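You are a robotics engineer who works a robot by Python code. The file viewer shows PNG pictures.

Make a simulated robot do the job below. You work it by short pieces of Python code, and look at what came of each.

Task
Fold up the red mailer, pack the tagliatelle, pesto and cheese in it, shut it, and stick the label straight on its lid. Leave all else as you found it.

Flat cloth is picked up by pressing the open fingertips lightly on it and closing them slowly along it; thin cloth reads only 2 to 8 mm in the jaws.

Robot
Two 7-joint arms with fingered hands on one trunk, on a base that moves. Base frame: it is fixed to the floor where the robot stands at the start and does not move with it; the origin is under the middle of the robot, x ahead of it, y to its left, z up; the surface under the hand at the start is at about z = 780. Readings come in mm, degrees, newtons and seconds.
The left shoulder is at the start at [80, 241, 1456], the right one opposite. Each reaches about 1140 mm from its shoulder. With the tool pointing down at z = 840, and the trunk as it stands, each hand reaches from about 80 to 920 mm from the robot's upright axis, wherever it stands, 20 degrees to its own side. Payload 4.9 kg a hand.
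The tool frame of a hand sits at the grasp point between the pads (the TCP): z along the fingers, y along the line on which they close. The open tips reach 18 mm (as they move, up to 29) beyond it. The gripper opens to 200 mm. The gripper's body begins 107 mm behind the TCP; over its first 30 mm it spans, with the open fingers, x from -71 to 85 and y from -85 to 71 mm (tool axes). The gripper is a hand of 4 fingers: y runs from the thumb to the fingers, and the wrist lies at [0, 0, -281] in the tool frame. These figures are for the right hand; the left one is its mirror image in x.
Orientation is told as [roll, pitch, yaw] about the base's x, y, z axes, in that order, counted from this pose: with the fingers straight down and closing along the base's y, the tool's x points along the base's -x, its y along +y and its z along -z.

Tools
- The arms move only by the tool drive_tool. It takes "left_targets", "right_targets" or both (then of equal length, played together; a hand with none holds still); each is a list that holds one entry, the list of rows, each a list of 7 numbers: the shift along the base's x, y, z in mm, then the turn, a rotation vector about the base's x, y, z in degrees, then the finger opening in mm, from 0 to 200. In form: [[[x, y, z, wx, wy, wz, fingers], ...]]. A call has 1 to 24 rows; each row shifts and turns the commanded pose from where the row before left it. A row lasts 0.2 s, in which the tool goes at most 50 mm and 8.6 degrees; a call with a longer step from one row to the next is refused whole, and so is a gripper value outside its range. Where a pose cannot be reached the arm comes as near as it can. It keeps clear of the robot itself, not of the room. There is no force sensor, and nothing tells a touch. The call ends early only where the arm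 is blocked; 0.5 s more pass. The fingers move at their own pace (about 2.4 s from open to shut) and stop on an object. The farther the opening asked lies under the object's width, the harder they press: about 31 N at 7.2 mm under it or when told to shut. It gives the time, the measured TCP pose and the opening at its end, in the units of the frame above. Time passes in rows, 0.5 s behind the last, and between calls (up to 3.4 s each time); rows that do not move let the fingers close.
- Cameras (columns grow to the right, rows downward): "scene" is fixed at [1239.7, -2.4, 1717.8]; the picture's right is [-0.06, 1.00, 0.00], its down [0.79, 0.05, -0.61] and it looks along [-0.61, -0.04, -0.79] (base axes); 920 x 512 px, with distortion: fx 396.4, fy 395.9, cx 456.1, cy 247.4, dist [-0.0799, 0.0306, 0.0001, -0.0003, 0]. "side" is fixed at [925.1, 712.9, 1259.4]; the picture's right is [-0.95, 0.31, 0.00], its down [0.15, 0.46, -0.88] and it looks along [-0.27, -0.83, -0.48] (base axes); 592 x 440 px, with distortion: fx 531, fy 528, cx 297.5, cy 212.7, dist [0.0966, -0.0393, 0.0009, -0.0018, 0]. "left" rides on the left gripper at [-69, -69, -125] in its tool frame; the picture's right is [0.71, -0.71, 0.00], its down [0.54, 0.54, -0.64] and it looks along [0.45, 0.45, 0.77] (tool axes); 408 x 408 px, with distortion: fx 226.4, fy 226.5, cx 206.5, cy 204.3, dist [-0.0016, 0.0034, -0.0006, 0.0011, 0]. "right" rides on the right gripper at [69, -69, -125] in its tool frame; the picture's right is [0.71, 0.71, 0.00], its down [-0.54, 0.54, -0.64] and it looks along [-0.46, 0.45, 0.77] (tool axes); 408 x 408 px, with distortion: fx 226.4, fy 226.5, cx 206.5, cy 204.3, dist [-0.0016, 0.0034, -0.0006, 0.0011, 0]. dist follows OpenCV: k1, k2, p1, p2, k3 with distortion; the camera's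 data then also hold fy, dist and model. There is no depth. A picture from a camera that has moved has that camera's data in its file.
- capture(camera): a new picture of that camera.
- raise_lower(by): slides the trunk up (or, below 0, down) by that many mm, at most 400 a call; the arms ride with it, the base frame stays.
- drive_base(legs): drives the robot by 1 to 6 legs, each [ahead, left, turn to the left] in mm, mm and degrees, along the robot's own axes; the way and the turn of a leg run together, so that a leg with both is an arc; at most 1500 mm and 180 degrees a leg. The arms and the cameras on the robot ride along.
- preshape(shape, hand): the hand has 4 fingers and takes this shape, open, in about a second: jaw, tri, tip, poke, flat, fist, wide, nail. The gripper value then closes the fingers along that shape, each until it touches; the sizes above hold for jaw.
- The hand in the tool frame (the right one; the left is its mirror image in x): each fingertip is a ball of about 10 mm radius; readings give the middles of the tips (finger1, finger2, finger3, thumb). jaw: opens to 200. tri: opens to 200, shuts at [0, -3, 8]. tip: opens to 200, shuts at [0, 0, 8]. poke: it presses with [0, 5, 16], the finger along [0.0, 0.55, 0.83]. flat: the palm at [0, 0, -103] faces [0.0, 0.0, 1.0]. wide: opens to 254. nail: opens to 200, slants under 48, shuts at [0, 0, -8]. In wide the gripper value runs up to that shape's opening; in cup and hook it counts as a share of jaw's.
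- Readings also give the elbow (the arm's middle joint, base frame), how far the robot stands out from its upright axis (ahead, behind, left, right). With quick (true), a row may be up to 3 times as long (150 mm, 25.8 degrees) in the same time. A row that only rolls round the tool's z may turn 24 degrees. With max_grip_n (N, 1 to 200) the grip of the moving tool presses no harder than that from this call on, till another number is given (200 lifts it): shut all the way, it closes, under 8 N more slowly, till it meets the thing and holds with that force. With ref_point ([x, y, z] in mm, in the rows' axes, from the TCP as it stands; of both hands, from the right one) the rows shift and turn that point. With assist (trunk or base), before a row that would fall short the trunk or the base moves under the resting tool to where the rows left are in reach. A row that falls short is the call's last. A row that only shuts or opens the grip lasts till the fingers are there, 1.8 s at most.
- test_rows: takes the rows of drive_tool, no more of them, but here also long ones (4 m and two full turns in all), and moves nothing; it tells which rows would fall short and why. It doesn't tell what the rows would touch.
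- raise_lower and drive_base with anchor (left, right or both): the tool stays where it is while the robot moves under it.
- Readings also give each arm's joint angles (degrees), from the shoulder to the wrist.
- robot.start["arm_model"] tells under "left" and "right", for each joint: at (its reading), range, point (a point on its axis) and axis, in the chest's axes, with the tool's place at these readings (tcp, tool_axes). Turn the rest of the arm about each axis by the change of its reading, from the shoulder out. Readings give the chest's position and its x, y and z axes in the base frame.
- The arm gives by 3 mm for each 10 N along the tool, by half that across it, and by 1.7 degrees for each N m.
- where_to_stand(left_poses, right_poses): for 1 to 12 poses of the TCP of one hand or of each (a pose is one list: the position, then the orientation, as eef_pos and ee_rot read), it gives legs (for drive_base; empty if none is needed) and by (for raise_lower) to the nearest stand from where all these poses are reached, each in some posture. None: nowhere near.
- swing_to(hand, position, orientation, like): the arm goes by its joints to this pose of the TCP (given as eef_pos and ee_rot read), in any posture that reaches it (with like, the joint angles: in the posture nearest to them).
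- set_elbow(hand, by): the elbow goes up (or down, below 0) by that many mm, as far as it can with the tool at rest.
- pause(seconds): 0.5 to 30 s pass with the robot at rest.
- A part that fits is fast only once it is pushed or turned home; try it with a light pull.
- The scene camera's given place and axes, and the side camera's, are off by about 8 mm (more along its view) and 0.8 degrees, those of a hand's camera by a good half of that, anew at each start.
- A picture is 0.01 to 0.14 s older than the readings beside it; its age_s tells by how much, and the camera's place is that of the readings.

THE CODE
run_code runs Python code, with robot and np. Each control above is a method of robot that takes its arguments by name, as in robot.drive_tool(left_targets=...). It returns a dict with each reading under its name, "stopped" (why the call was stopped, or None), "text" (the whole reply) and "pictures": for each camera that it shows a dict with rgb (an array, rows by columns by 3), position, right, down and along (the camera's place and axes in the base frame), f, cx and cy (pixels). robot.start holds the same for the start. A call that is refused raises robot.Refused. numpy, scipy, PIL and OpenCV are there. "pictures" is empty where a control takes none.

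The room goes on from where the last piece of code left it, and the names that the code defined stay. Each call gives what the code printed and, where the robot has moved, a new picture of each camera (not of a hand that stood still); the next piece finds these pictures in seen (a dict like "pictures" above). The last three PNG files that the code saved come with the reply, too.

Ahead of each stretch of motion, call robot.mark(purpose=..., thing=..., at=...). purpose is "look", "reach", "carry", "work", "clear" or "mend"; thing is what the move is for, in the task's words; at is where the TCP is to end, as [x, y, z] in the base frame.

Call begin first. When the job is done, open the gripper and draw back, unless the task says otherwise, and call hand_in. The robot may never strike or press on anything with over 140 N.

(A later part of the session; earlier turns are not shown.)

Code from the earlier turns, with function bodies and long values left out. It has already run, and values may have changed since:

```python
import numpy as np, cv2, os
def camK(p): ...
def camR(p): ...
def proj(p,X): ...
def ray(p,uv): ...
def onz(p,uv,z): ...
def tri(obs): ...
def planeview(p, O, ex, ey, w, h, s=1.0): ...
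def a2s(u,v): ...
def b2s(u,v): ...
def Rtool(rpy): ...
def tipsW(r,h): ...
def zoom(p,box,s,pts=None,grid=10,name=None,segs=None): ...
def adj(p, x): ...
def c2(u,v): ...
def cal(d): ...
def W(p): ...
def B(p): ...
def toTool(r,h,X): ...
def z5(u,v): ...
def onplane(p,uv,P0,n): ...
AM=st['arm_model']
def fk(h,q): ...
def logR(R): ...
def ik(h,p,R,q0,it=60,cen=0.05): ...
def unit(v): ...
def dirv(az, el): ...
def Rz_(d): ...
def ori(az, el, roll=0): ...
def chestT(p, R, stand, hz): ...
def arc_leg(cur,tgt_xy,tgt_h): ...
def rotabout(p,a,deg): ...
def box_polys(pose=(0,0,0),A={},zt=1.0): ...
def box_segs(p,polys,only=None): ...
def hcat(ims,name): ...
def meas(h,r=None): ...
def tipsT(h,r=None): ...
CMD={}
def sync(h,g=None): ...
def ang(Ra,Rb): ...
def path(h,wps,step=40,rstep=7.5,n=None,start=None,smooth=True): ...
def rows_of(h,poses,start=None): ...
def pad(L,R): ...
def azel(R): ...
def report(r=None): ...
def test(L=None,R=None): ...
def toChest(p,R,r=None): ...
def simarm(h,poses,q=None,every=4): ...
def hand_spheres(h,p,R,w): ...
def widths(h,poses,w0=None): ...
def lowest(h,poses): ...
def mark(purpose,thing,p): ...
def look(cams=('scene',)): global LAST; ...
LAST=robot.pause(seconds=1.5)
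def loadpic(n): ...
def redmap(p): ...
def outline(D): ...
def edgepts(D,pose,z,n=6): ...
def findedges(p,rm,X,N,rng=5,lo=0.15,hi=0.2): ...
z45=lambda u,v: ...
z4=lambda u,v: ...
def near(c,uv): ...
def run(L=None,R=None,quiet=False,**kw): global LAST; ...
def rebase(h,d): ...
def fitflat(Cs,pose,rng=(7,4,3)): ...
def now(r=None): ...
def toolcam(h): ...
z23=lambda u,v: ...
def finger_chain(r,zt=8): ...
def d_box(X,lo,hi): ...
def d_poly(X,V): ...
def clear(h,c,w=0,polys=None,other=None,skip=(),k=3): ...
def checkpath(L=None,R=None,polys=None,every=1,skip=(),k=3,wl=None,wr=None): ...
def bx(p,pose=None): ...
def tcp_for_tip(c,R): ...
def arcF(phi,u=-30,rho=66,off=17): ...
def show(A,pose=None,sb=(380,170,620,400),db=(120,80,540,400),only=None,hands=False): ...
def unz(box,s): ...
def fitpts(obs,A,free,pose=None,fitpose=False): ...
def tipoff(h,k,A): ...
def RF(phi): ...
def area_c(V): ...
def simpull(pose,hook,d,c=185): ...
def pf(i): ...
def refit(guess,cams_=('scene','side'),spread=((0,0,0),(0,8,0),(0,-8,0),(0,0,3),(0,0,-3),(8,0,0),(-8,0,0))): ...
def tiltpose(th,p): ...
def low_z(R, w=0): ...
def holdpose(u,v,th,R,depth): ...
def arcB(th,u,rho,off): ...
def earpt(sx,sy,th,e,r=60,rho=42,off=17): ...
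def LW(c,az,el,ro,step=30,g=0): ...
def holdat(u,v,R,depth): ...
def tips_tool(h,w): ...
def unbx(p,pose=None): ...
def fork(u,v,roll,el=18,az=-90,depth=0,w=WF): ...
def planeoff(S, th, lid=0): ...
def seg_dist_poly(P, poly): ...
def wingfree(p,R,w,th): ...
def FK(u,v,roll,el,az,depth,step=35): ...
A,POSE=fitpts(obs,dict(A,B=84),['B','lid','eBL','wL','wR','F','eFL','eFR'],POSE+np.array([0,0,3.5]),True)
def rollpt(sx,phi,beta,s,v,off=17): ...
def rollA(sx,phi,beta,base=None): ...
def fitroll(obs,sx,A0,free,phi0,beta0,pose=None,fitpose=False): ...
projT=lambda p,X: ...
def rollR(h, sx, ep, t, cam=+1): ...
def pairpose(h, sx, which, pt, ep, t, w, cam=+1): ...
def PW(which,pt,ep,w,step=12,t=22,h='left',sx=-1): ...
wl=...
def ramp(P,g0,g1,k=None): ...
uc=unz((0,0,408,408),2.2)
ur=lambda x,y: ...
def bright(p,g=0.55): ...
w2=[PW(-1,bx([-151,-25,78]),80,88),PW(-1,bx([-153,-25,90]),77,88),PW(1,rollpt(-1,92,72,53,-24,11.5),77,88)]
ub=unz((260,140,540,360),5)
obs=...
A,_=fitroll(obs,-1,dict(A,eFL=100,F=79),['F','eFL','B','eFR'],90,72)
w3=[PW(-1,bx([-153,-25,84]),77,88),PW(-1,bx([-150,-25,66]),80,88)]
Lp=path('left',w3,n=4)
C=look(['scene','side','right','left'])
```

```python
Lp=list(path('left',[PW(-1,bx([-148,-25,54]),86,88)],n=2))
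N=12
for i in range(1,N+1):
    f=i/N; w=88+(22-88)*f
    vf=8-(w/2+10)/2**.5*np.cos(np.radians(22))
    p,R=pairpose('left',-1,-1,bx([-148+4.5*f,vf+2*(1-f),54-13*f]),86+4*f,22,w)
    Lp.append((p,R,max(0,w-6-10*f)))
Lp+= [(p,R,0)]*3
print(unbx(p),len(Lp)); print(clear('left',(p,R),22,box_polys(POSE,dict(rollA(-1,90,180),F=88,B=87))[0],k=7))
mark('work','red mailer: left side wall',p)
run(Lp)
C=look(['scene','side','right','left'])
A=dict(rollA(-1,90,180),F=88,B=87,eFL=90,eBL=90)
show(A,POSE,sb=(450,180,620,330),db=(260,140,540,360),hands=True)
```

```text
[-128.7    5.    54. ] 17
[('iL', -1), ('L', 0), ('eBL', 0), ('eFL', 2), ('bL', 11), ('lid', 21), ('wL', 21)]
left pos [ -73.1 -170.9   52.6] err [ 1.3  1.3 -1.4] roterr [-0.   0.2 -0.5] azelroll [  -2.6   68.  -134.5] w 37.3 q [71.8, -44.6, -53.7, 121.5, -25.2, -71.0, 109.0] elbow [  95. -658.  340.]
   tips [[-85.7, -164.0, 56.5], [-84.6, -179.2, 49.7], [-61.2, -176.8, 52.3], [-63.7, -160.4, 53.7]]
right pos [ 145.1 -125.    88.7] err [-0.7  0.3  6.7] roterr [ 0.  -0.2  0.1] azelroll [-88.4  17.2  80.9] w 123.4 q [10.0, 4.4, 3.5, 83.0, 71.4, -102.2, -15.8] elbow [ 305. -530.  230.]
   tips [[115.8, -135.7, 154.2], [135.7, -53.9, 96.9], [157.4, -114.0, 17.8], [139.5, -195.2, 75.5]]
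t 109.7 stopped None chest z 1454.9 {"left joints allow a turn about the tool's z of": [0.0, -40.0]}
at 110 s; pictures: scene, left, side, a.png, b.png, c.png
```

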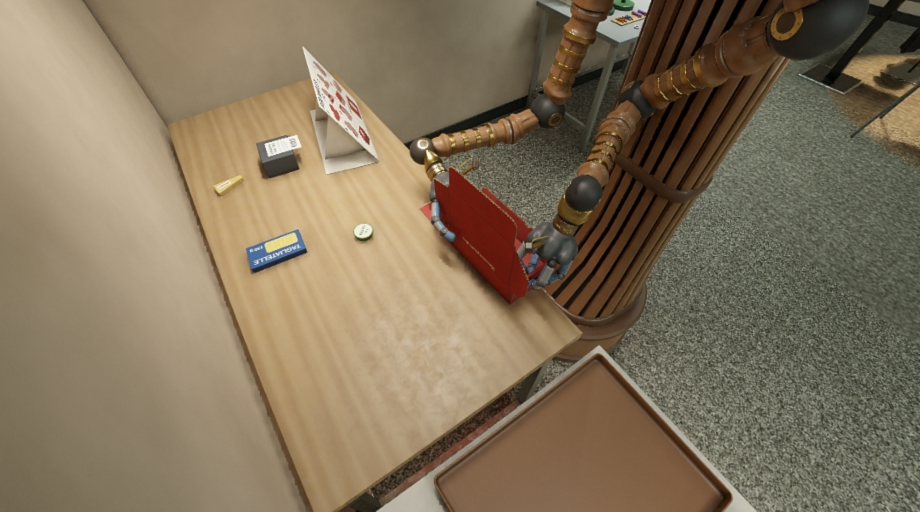

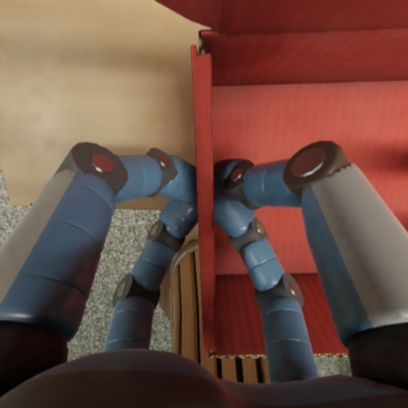

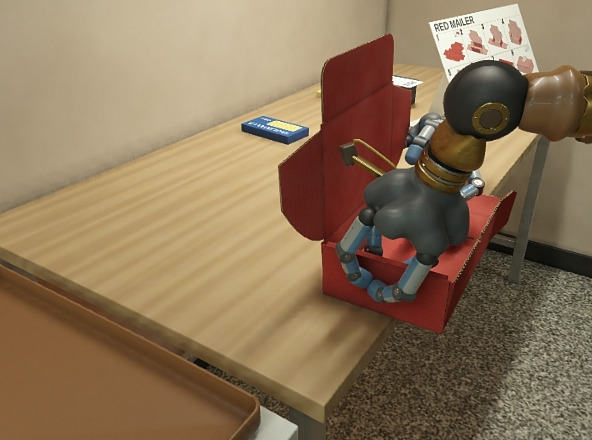

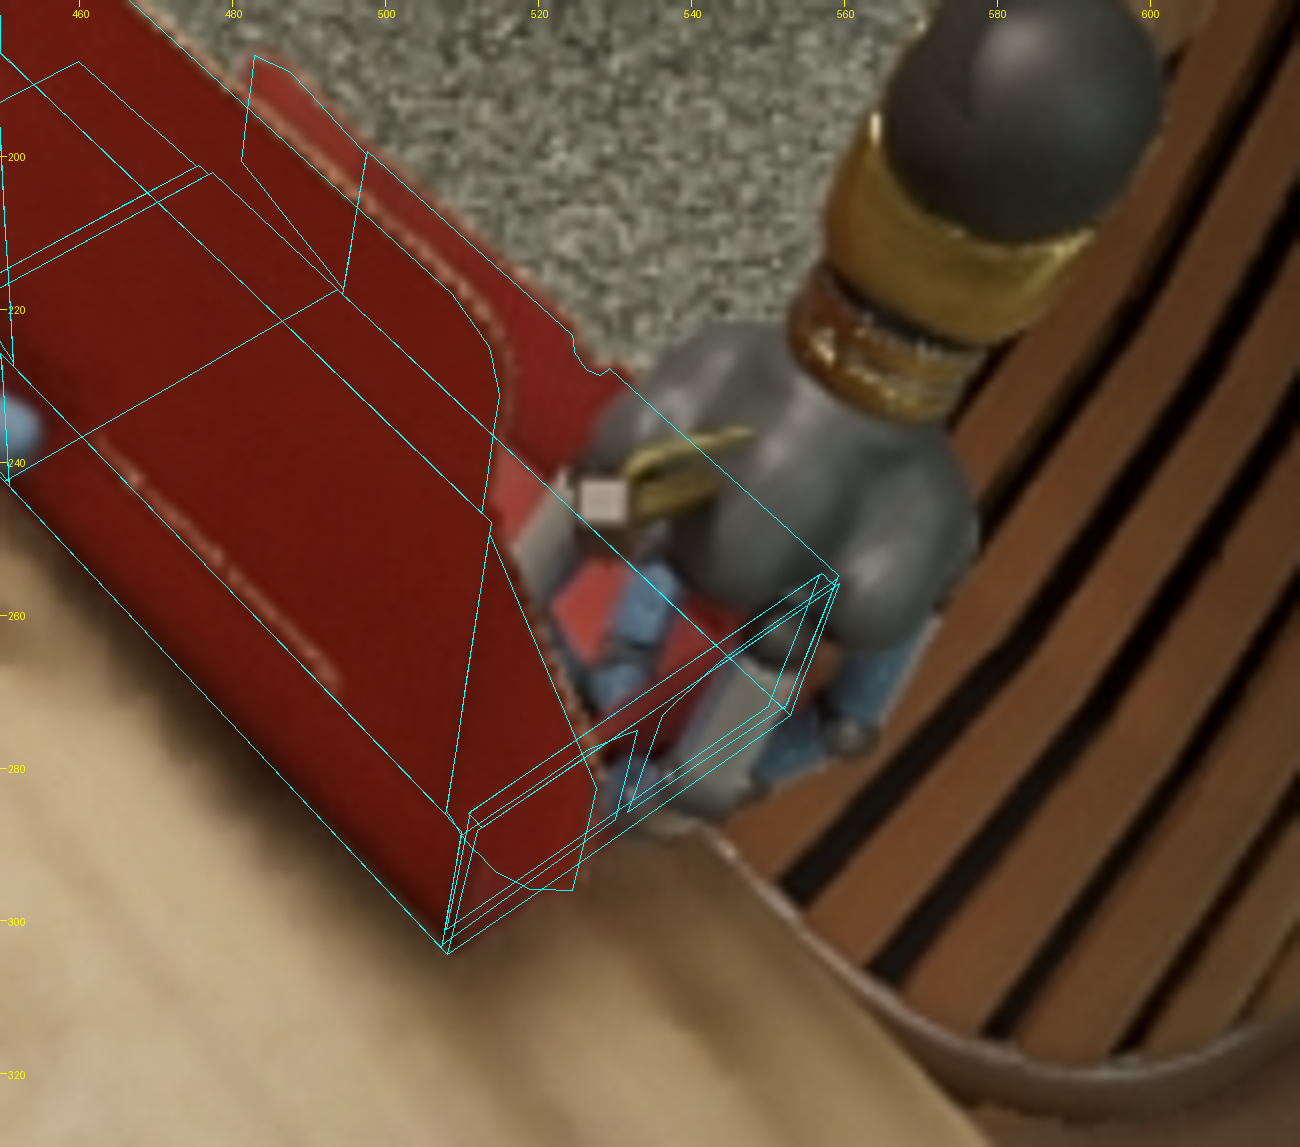

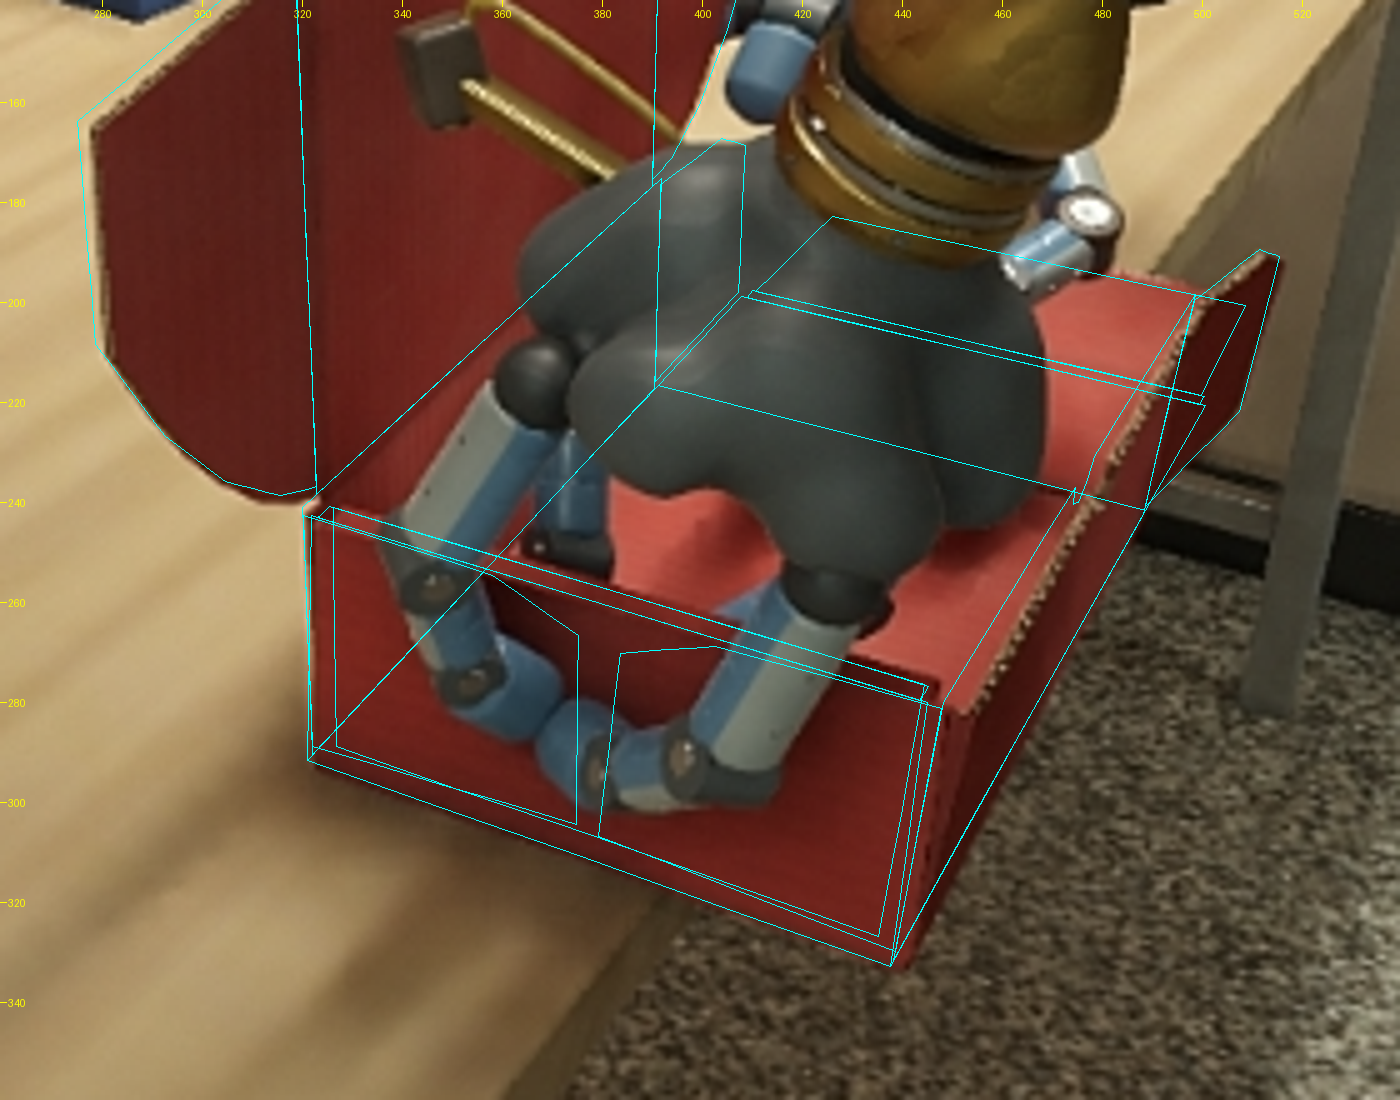

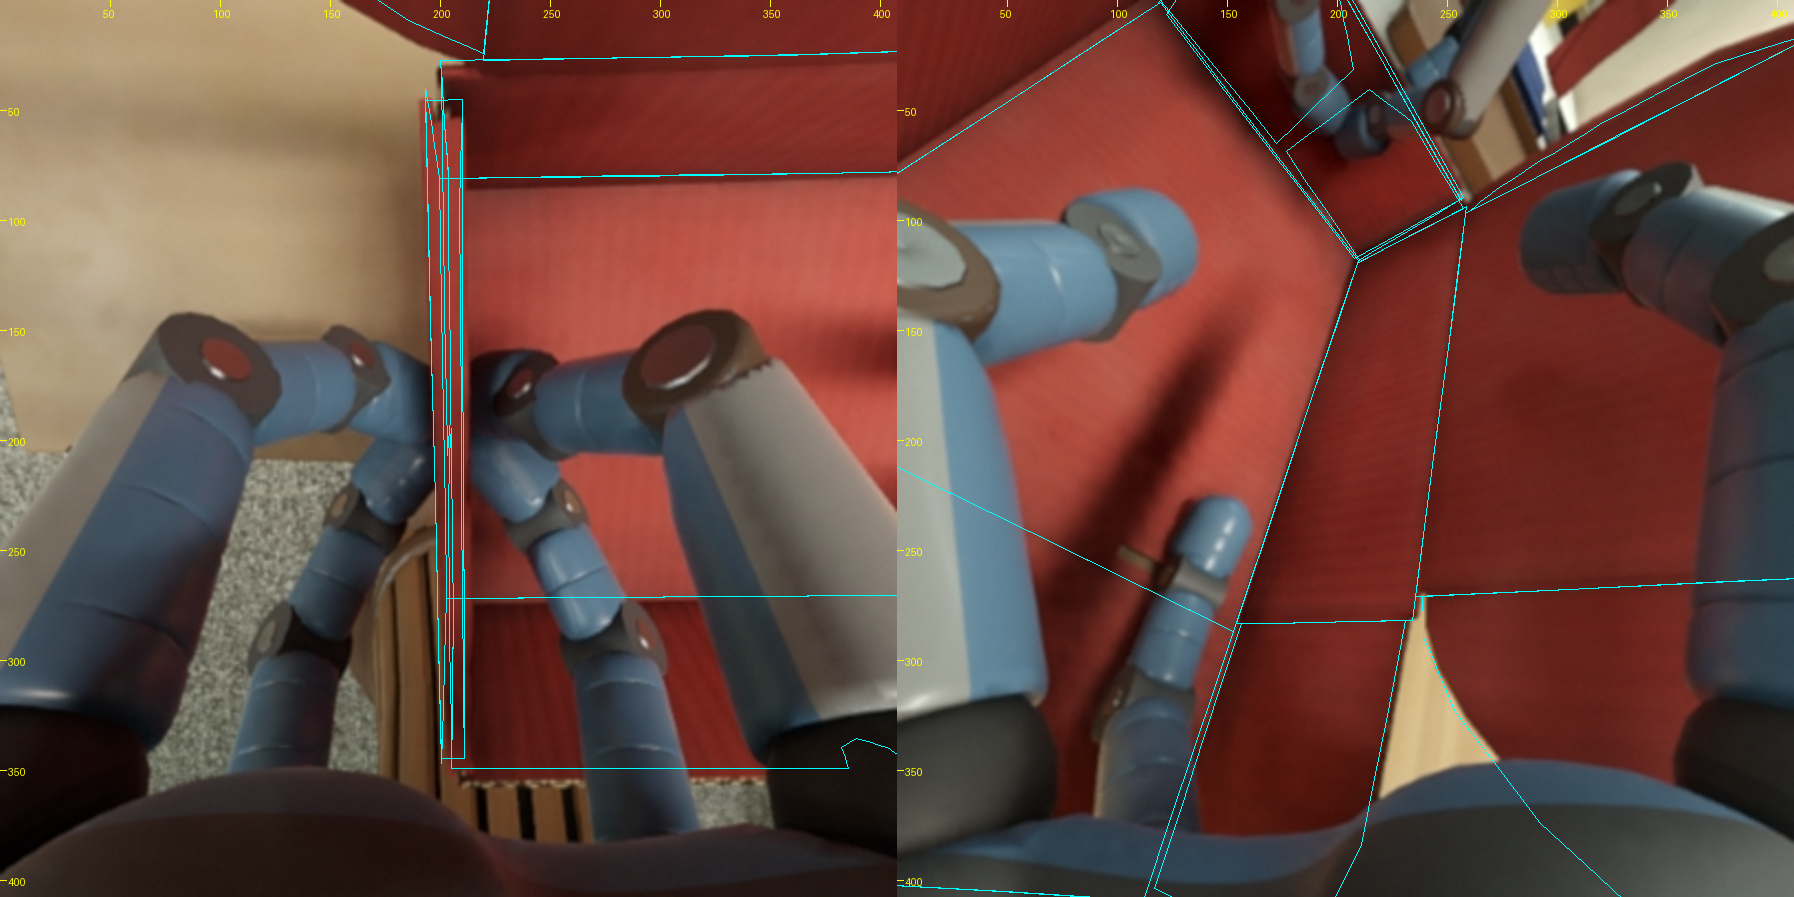

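```python
z0=zoom(bright(C['right'],0.45),(105,0,235,135),5.5,grid=10)
p,R,_=CMD['left']
Lp=[(p+[0,0,-3],R,0),(p+[0,0,-6],R,0),(p+[0,0,-8],R,0)]
mark('work','red mailer: left side wall tabs',Lp[-1][0])
run(Lp)
C=look(['scene','side','right','left'])
z1=zoom(bright(C['right'],0.45),(105,0,235,135),5.5,grid=10)
hcat([z0,z1],'a.png')
```

```text
left pos [ -73.  -171.1   50.9] err [1.4 1.1 4.9] roterr [ 0.3  0.6 -0.3] azelroll [  -3.6   67.7 -133.5] w 37.2 q [72.9, -46.0, -53.4, 121.2, -25.7, -69.4, 107.7] elbow [ 105. -654.  348.]
   tips [[-86.3, -164.2, 55.6], [-85.5, -178.3, 47.6], [-62.1, -176.3, 51.0], [-63.6, -160.6, 51.9]]
right pos [ 145.1 -125.3   88.7] err [-0.7 -0.   6.7] roterr [ 0.1 -0.3  0.2] azelroll [-88.5  17.3  80.9] w 123.5 q [10.0, 4.5, 3.4, 82.8, 71.3, -102.2, -15.9] elbow [ 305. -530.  234.]
   tips [[115.7, -136.2, 154.2], [135.6, -54.3, 97.0], [157.4, -114.2, 17.9], [139.6, -195.6, 75.4]]
t 110.8 stopped None chest z 1455.2 {"left joints allow a turn about the tool's z of": [0.0, -30.0]}
at 111 s; pictures: scene, side, a.png
```

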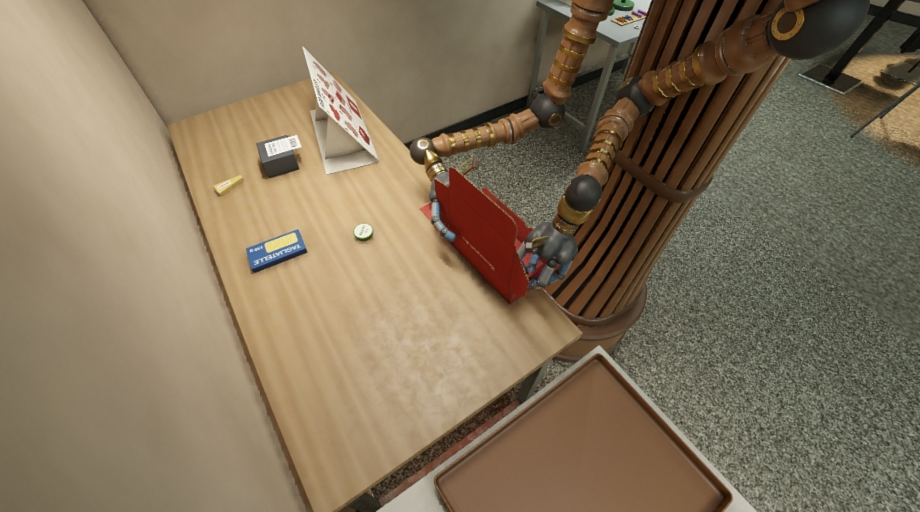

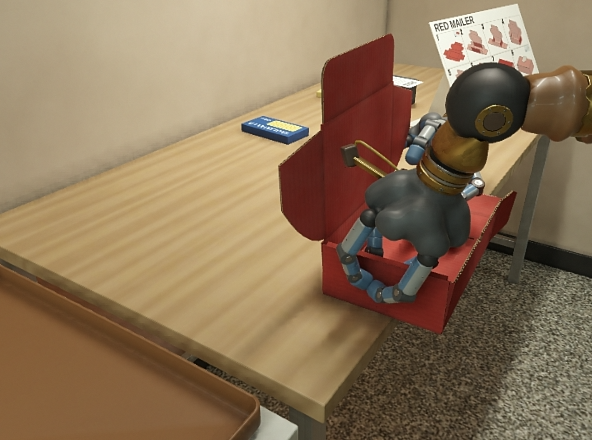

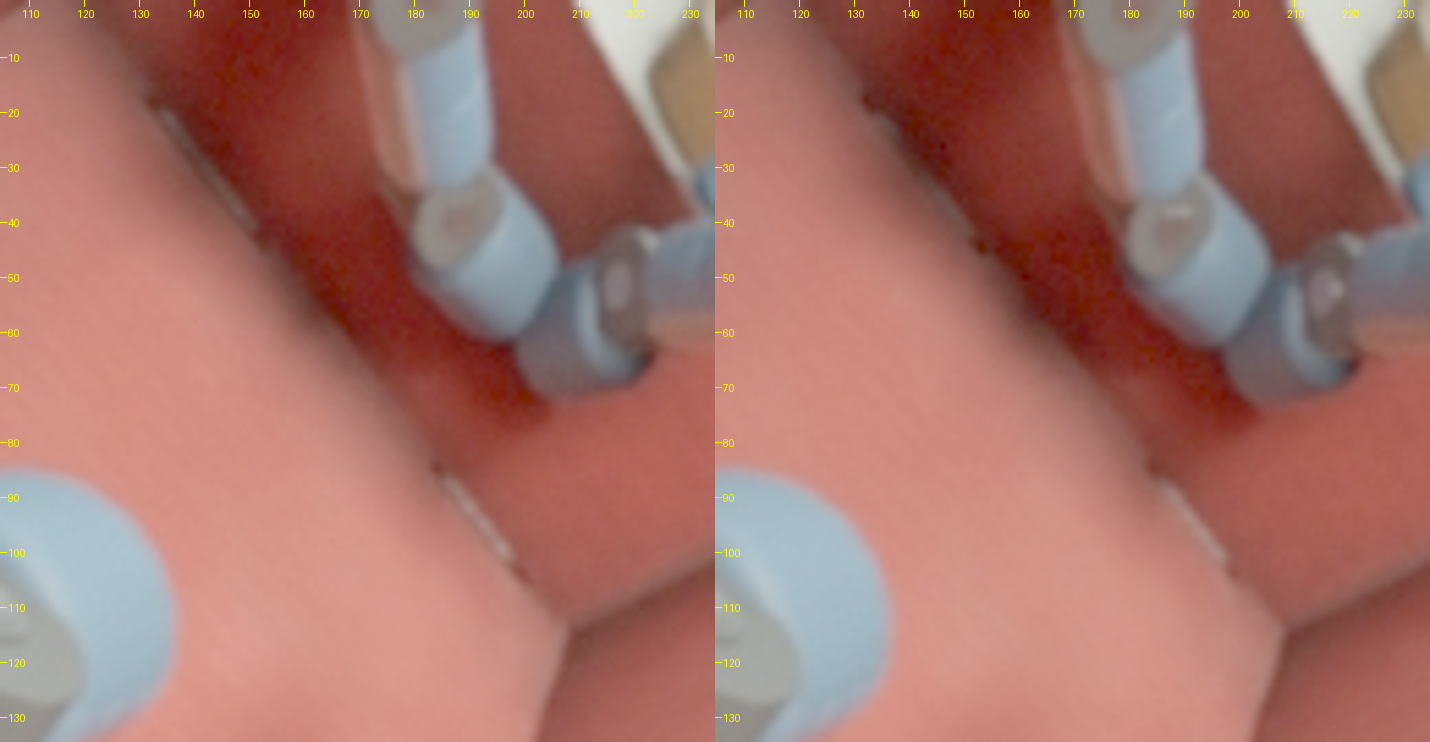

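```python
import inspect
look(['scene','side','left','right'])
show(A,POSE)
print(LAST['text'])
```

```text
time_s: 110.8
left_eef_pos: [651.1, 178.8, 830.9]
left_ee_rot: [-15.8, -16.0, -2.3]
left_gripper_width: 37.2
left_shape: jaw
left_fingertips: [[-15.3, 3.1, -1.4], [-3.7, 14.3, 0.6], [11.2, -3.9, -2.3], [0.0, -13.9, 2.8]]
left_joint angles: [72.9, -46.0, -53.4, 121.2, -25.7, -69.4, 107.7]
left_elbow: [212.6, 447.4, 1128.4]
right_eef_pos: [508.3, 7.7, 868.7]
right_ee_rot: [27.0, 70.5, -114.8]
right_gripper_width: 123.5
right_shape: jaw
right_fingertips: [[72.1, -0.2, 8.3], [-0.1, 71.7, 8.4], [-72.1, 0.0, 9.6], [-0.3, -71.3, 7.4]]
right_joint angles: [10.0, 4.5, 3.4, 82.8, 71.3, -102.2, -15.9]
right_elbow: [132.2, 226.6, 1013.6]
left joints allow a turn about the tool's z of: [0.0, -30.0]
trunk travel left (down, up): [-474.0, 366.0]
robot x, y, heading: [244.5, 496.9, -53.7]
stands out: [660.0, 300.0, 345.0, 410.0]
chest position: [247.9, 501.7, 1455.2]
chest axes: [[0.594, -0.8045, 0.0001], [0.8045, 0.594, 0.0008], [-0.0008, -0.0004, 1.0]]
at 111 s; pictures: a.png, b.png
```

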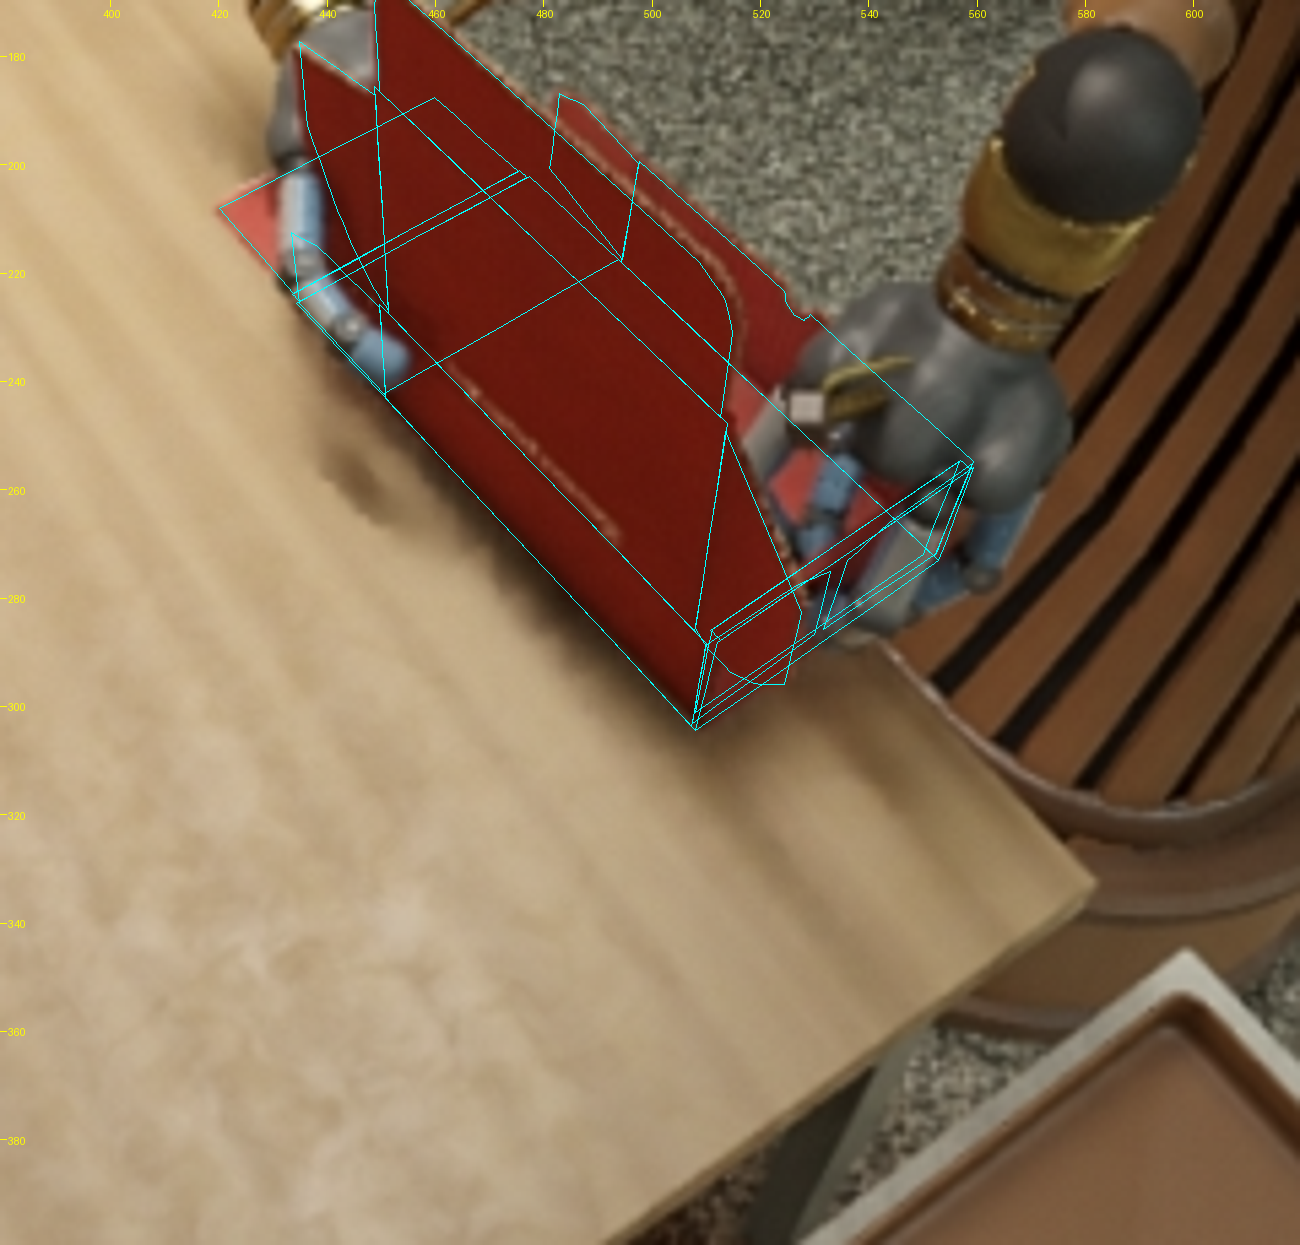

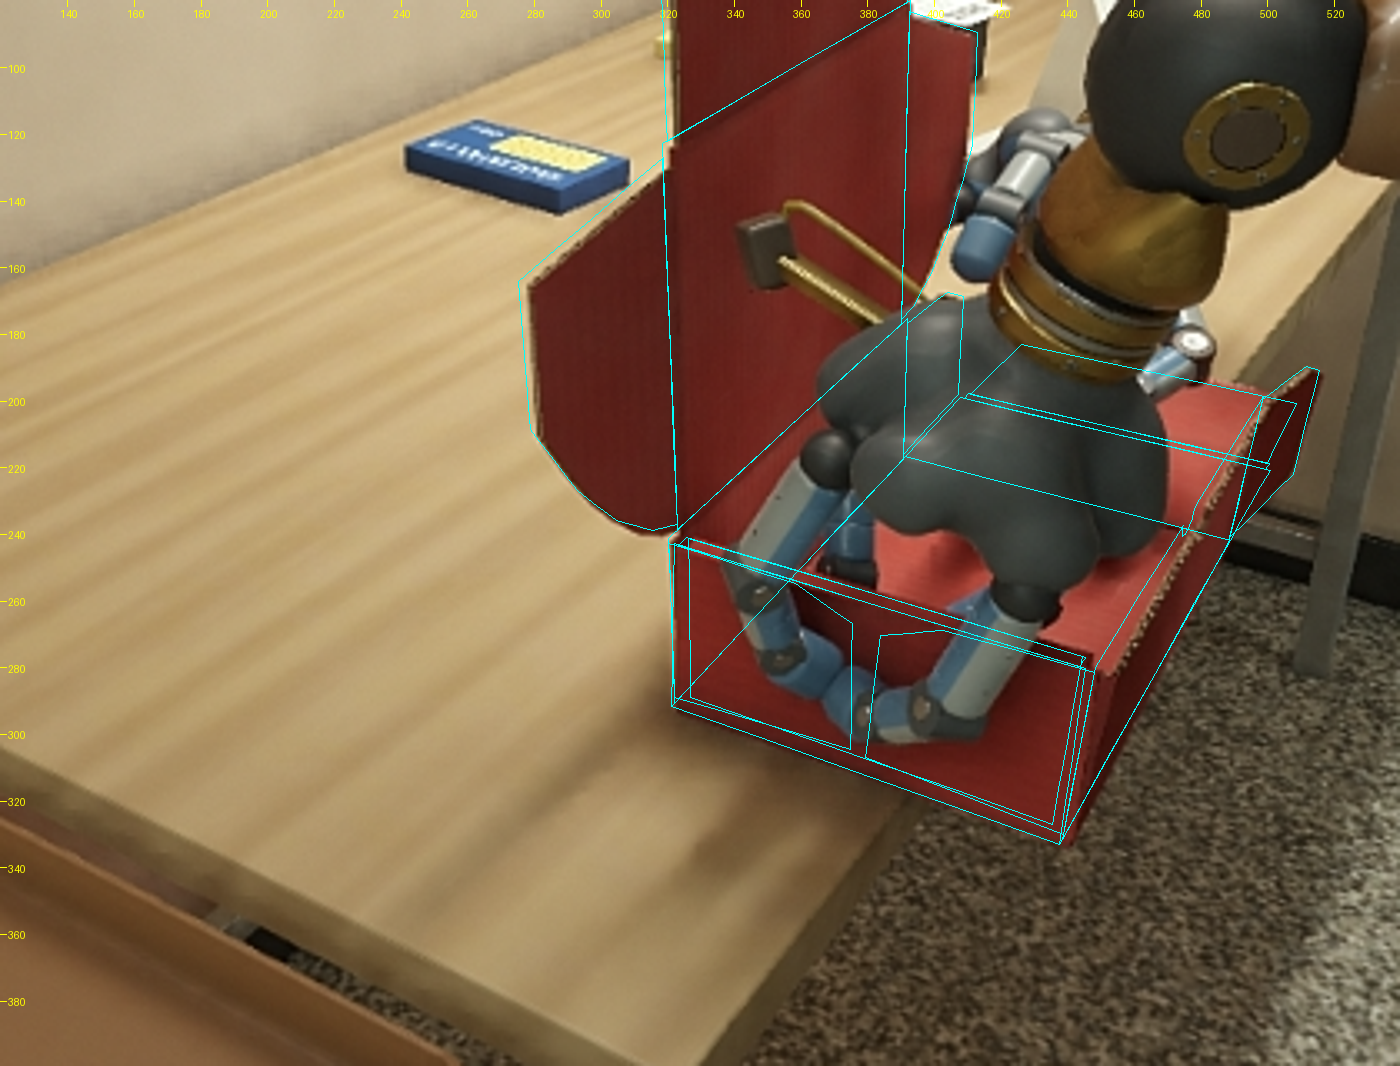

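```python
hcat([zoom(C[c],(0,0,408,408),2.2,grid=50) for c in('left','right')],'c.png')
zoom(C['scene'],(0,0,920,512),1.6,grid=50,name='a.png')
zoom(C['side'],(0,0,592,440),2.2,grid=50,name='b.png')
print(CMD['left'][0], meas('left')[0], azel(CMD['left'][1]), CMD['right'][0], meas('right')[0])
print(unbx(tipsT('left')).round(), unbx(tipsT('right')).round())
```

```text
[ -74.4 -172.2   46. ] [ -73.  -171.1   50.9] [  -2.5   68.  -135. ] [ 145.8 -125.3   82. ] [ 145.1 -125.3   88.7]
[[-140.   14.   56.]
 [-140.   -1.   48.]
 [-117.    0.   51.]
 [-117.   16.   52.]] [[ 63.  32. 154.]
 [ 86. 113.  97.]
 [106.  53.  18.]
 [ 84. -28.  75.]]
at 111 s; pictures: c.png, a.png, b.png
```

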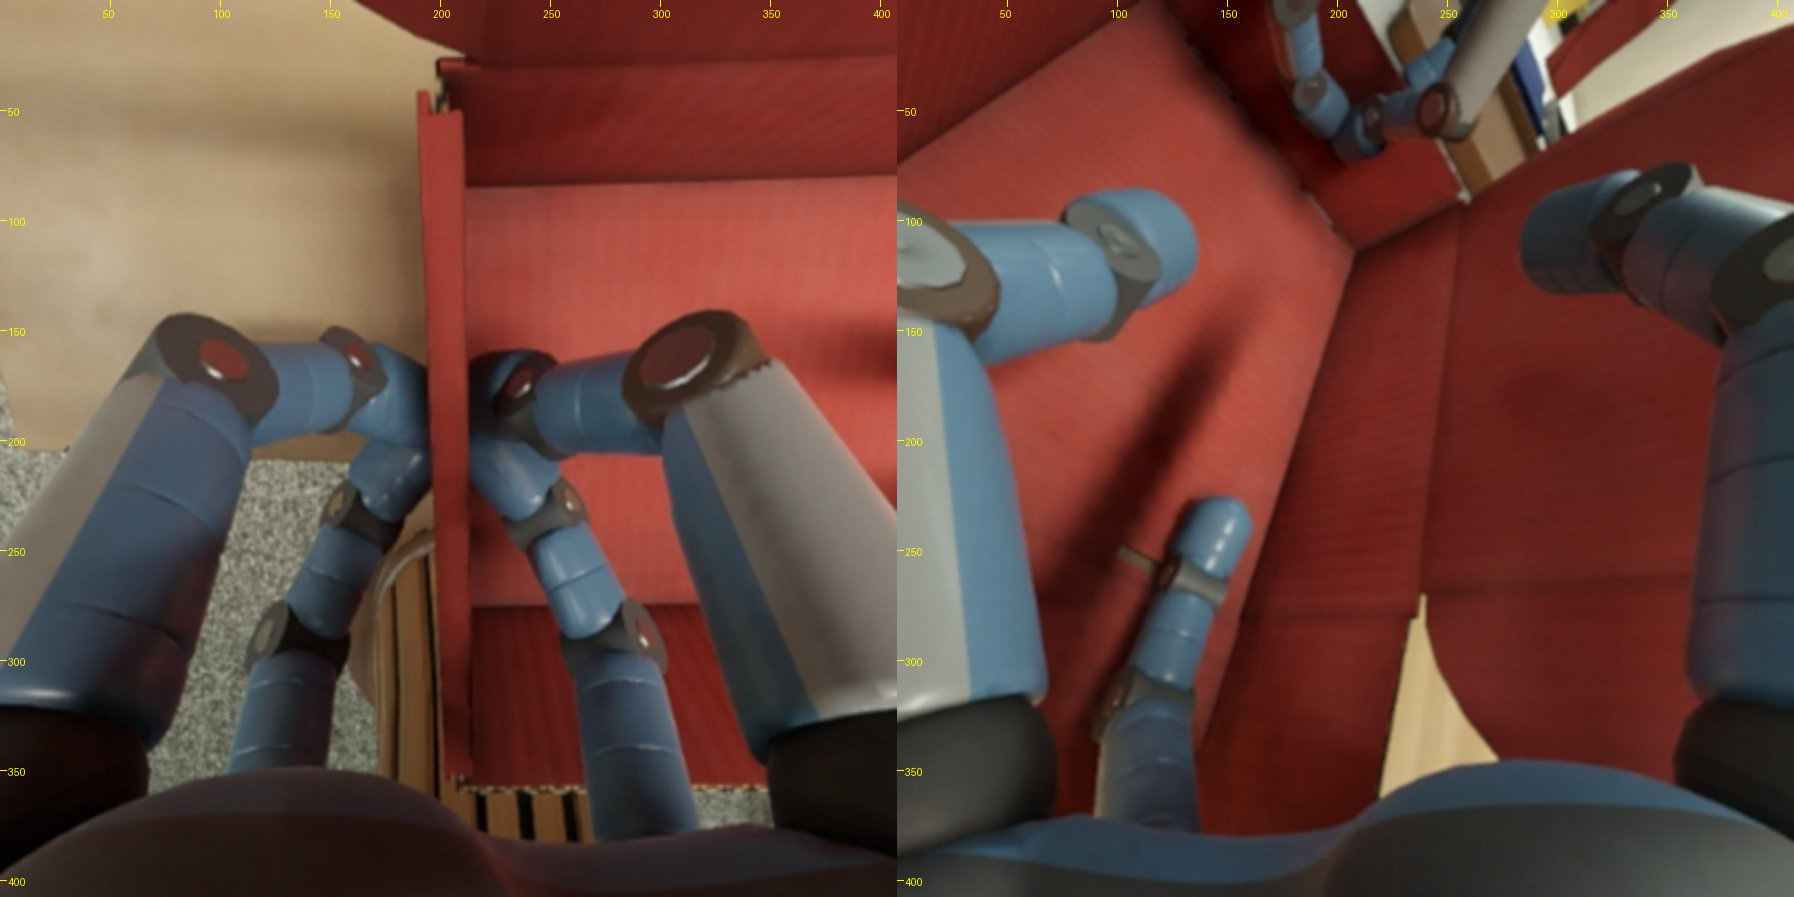

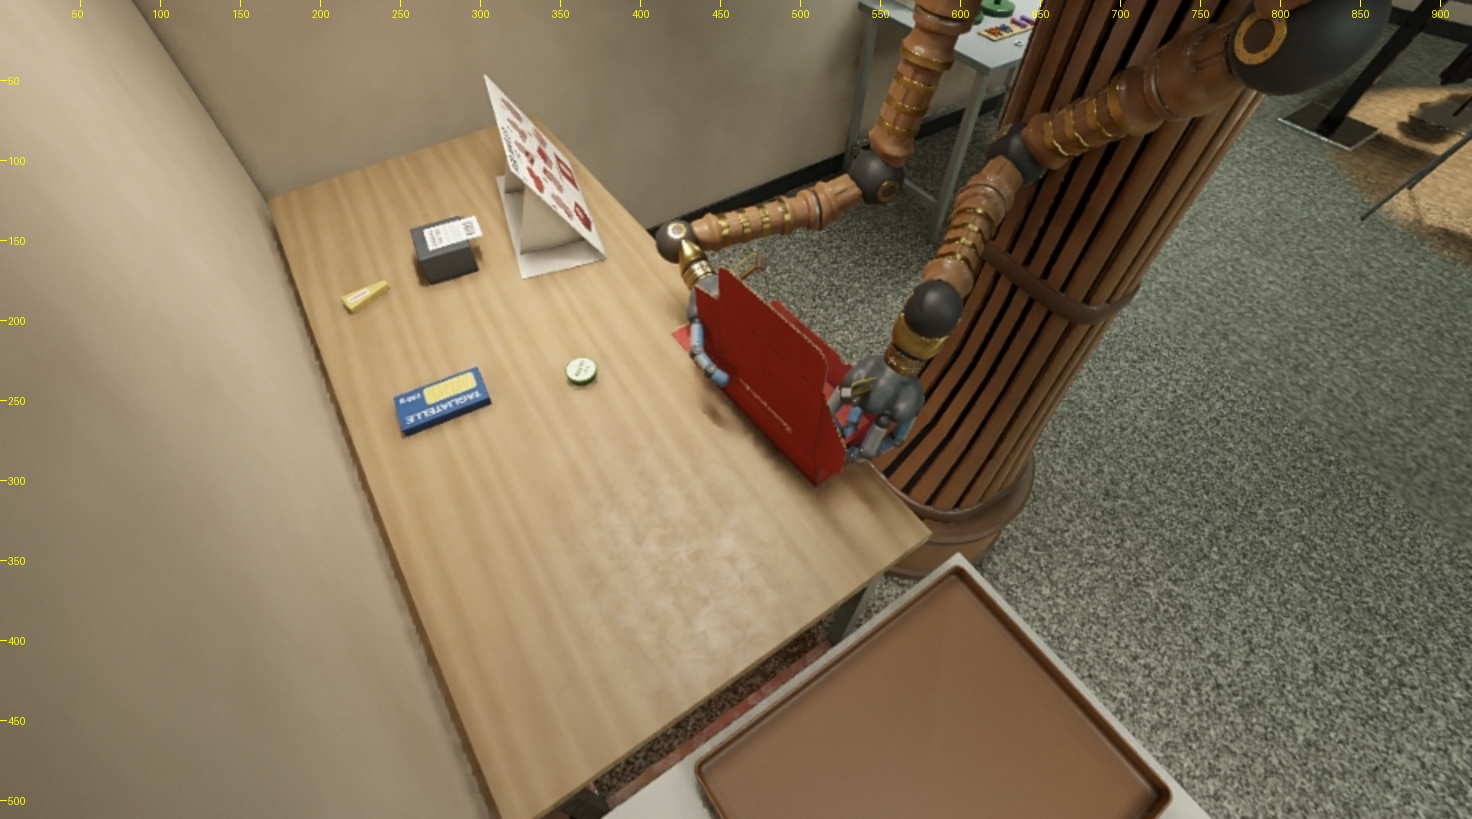

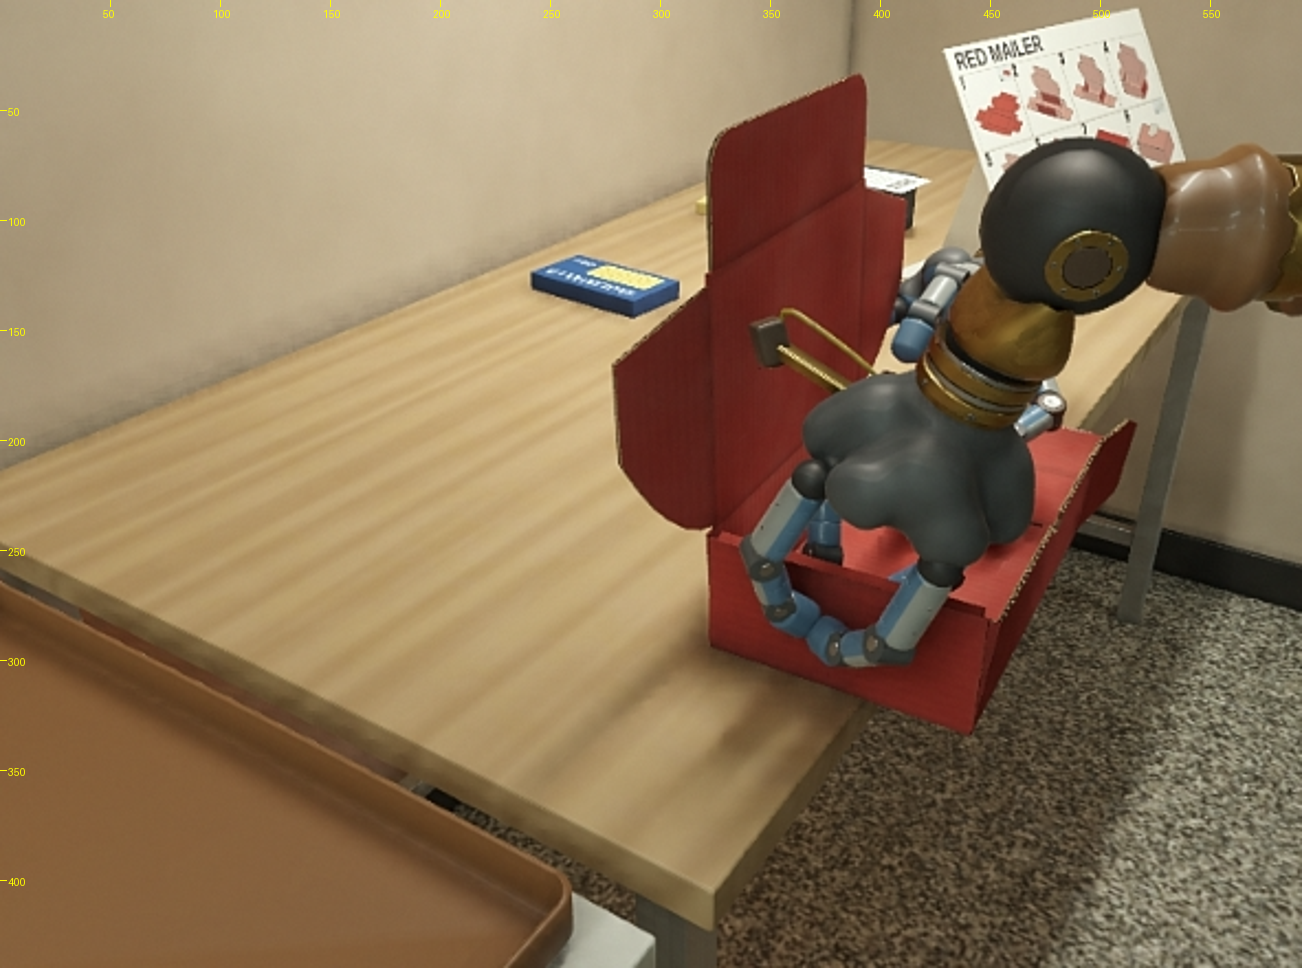

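```python
pb=bright(C['right'],0.55) if True else C['right']
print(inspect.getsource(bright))
tabs=bx(np.array([[-126,v,1.] for v in(-63,-28,28,63)]))
zoom(pb,(100,0,280,135),8,pts=projT(C['right'],tabs),grid=20,name='a.png')
```

```text
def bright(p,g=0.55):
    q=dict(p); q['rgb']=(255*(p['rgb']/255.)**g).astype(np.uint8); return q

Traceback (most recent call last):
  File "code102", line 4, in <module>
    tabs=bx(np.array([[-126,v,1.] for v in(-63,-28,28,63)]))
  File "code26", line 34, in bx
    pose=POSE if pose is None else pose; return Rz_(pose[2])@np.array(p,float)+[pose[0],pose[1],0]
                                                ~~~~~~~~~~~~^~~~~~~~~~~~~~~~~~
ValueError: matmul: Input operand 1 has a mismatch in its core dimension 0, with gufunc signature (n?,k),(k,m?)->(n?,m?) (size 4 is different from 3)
at 111 s; pictures: none, as the robot has not moved
```

```python
def bx(p,pose=None):
    pose=POSE if pose is None else pose; return np.array(p,float)@Rz_(pose[2]).T+[pose[0],pose[1],0]
tabs=bx(np.array([[-126,v,1.] for v in(-63,-28,28,63)]))
zoom(pb,(100,0,280,135),8,pts=projT(C['right'],tabs),grid=20,name='a.png')
```

```text
at 111 s; pictures: a.png
```

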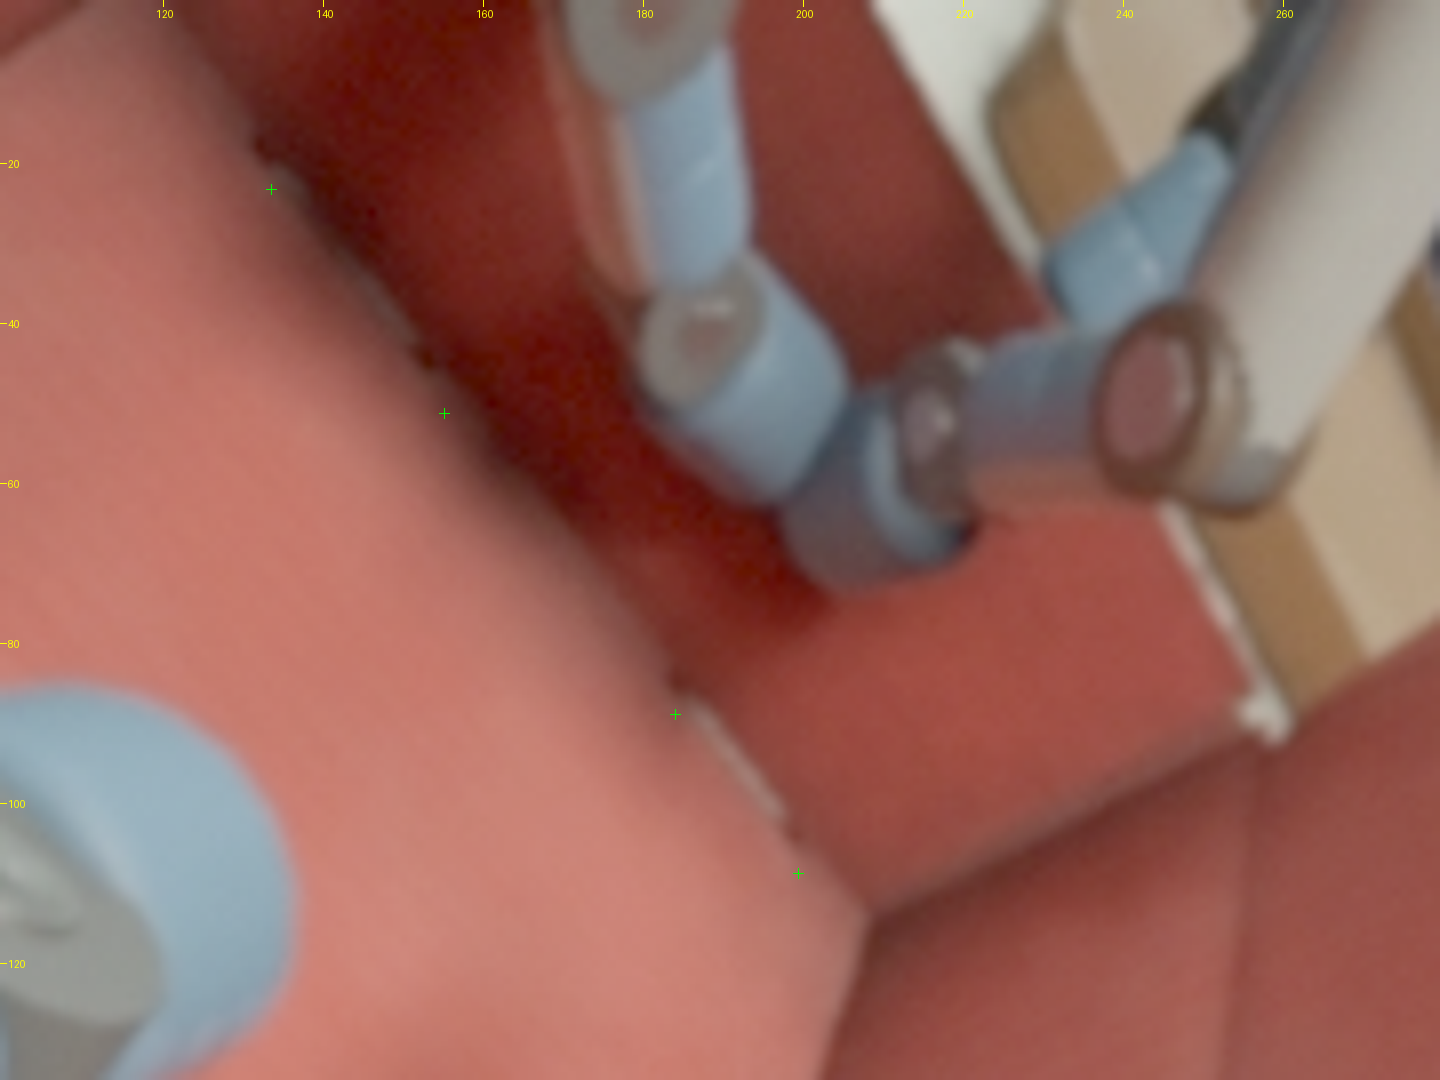

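```python
pl=box_polys(POSE,A)[0]
SR=hand_spheres('right',*meas('right'),124)
print(AM['left']['range'])
for (u,v,az,el,ro) in [(-45,35,20,62,200),(-45,35,35,62,185),(-45,35,45,62,180),(-50,30,35,66,180),(-45,35,35,60,170),(-40,30,50,62,165),(-45,35,35,62,150)]:
    R=ori(az,el,ro); p=holdat(u,v,R,6)
    q,ep,er,pts=ik('left',*toChest(p,R),LAST['left_joint angles'],cen=0.1)
    print((u,v,az,el,ro),p.round(),clear('left',(p,R),0,pl,SR,skip=('base','table'),k=5),q.round(),round(ep),round(er),B(pts[3]@np.array(LAST['chest axes'])+LAST['chest position']).round())
```

```text
[[-107.0, 107.0], [-66.0, 124.0], [-147.0, 147.0], [2.0, 147.0], [-164.0, 164.0], [-115.0, 115.0], [-172.0, 172.0]]
(-45, 35, 20, 62, 200) [   7. -142.   21.] [('lid', 3), ('bL', 12), ('iL', 12), ('F', 13), ('L', 15)] [ 69. -40. -55. 113. -14. -66. 117.] 0 0 [  69. -663.  320.]
(-45, 35, 35, 62, 185) [   6. -142.   20.] [('lid', -9), ('iL', 4), ('bL', 5), ('wL', 5), ('L', 7)] [ 72. -37. -56. 113.  -7. -74. 116.] 0 0 [  54. -644.  306.]
(-45, 35, 45, 62, 180) [   5. -141.   20.] [('lid', -19), ('iL', -5), ('bL', -2), ('eFL', -1), ('L', 2)] [ 73. -33. -58. 111.  -2. -80. 114.] 0 0 [  28. -632.  288.]
(-50, 30, 35, 66, 180) [   1. -146.   20.] [('lid', -13), ('wL', -3), ('bL', 2), ('iL', 2), ('eBL', 7)] [ 76. -39. -58. 112. -12. -77. 120.] 0 0 [  70. -630.  316.]
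(-45, 35, 35, 60, 170) [   6. -142.   21.] [('iL', -6), ('bL', -6), ('wL', -2), ('lid', -2), ('eBL', 0)] [ 76. -42. -54. 113.  -6. -72. 124.] 0 0 [  84. -635.  327.]
(-40, 30, 50, 62, 165) [  10. -146.   21.] [('lid', -20), ('wL', -14), ('iL', -2), ('bL', -2), ('eBL', 3)] [ 77. -36. -58. 111.  -3. -82. 120.] 0 0 [  51. -619.  301.]
(-45, 35, 35, 62, 150) [   6. -142.   21.] [('iL', -9), ('bL', -8), ('L', -6), ('eBL', -2), ('eFL', 8)] [ 84. -49. -54. 113. -11. -72. 136.] 0 0 [ 126. -603.  362.]
at 111 s; pictures: none, as the robot has not moved
```

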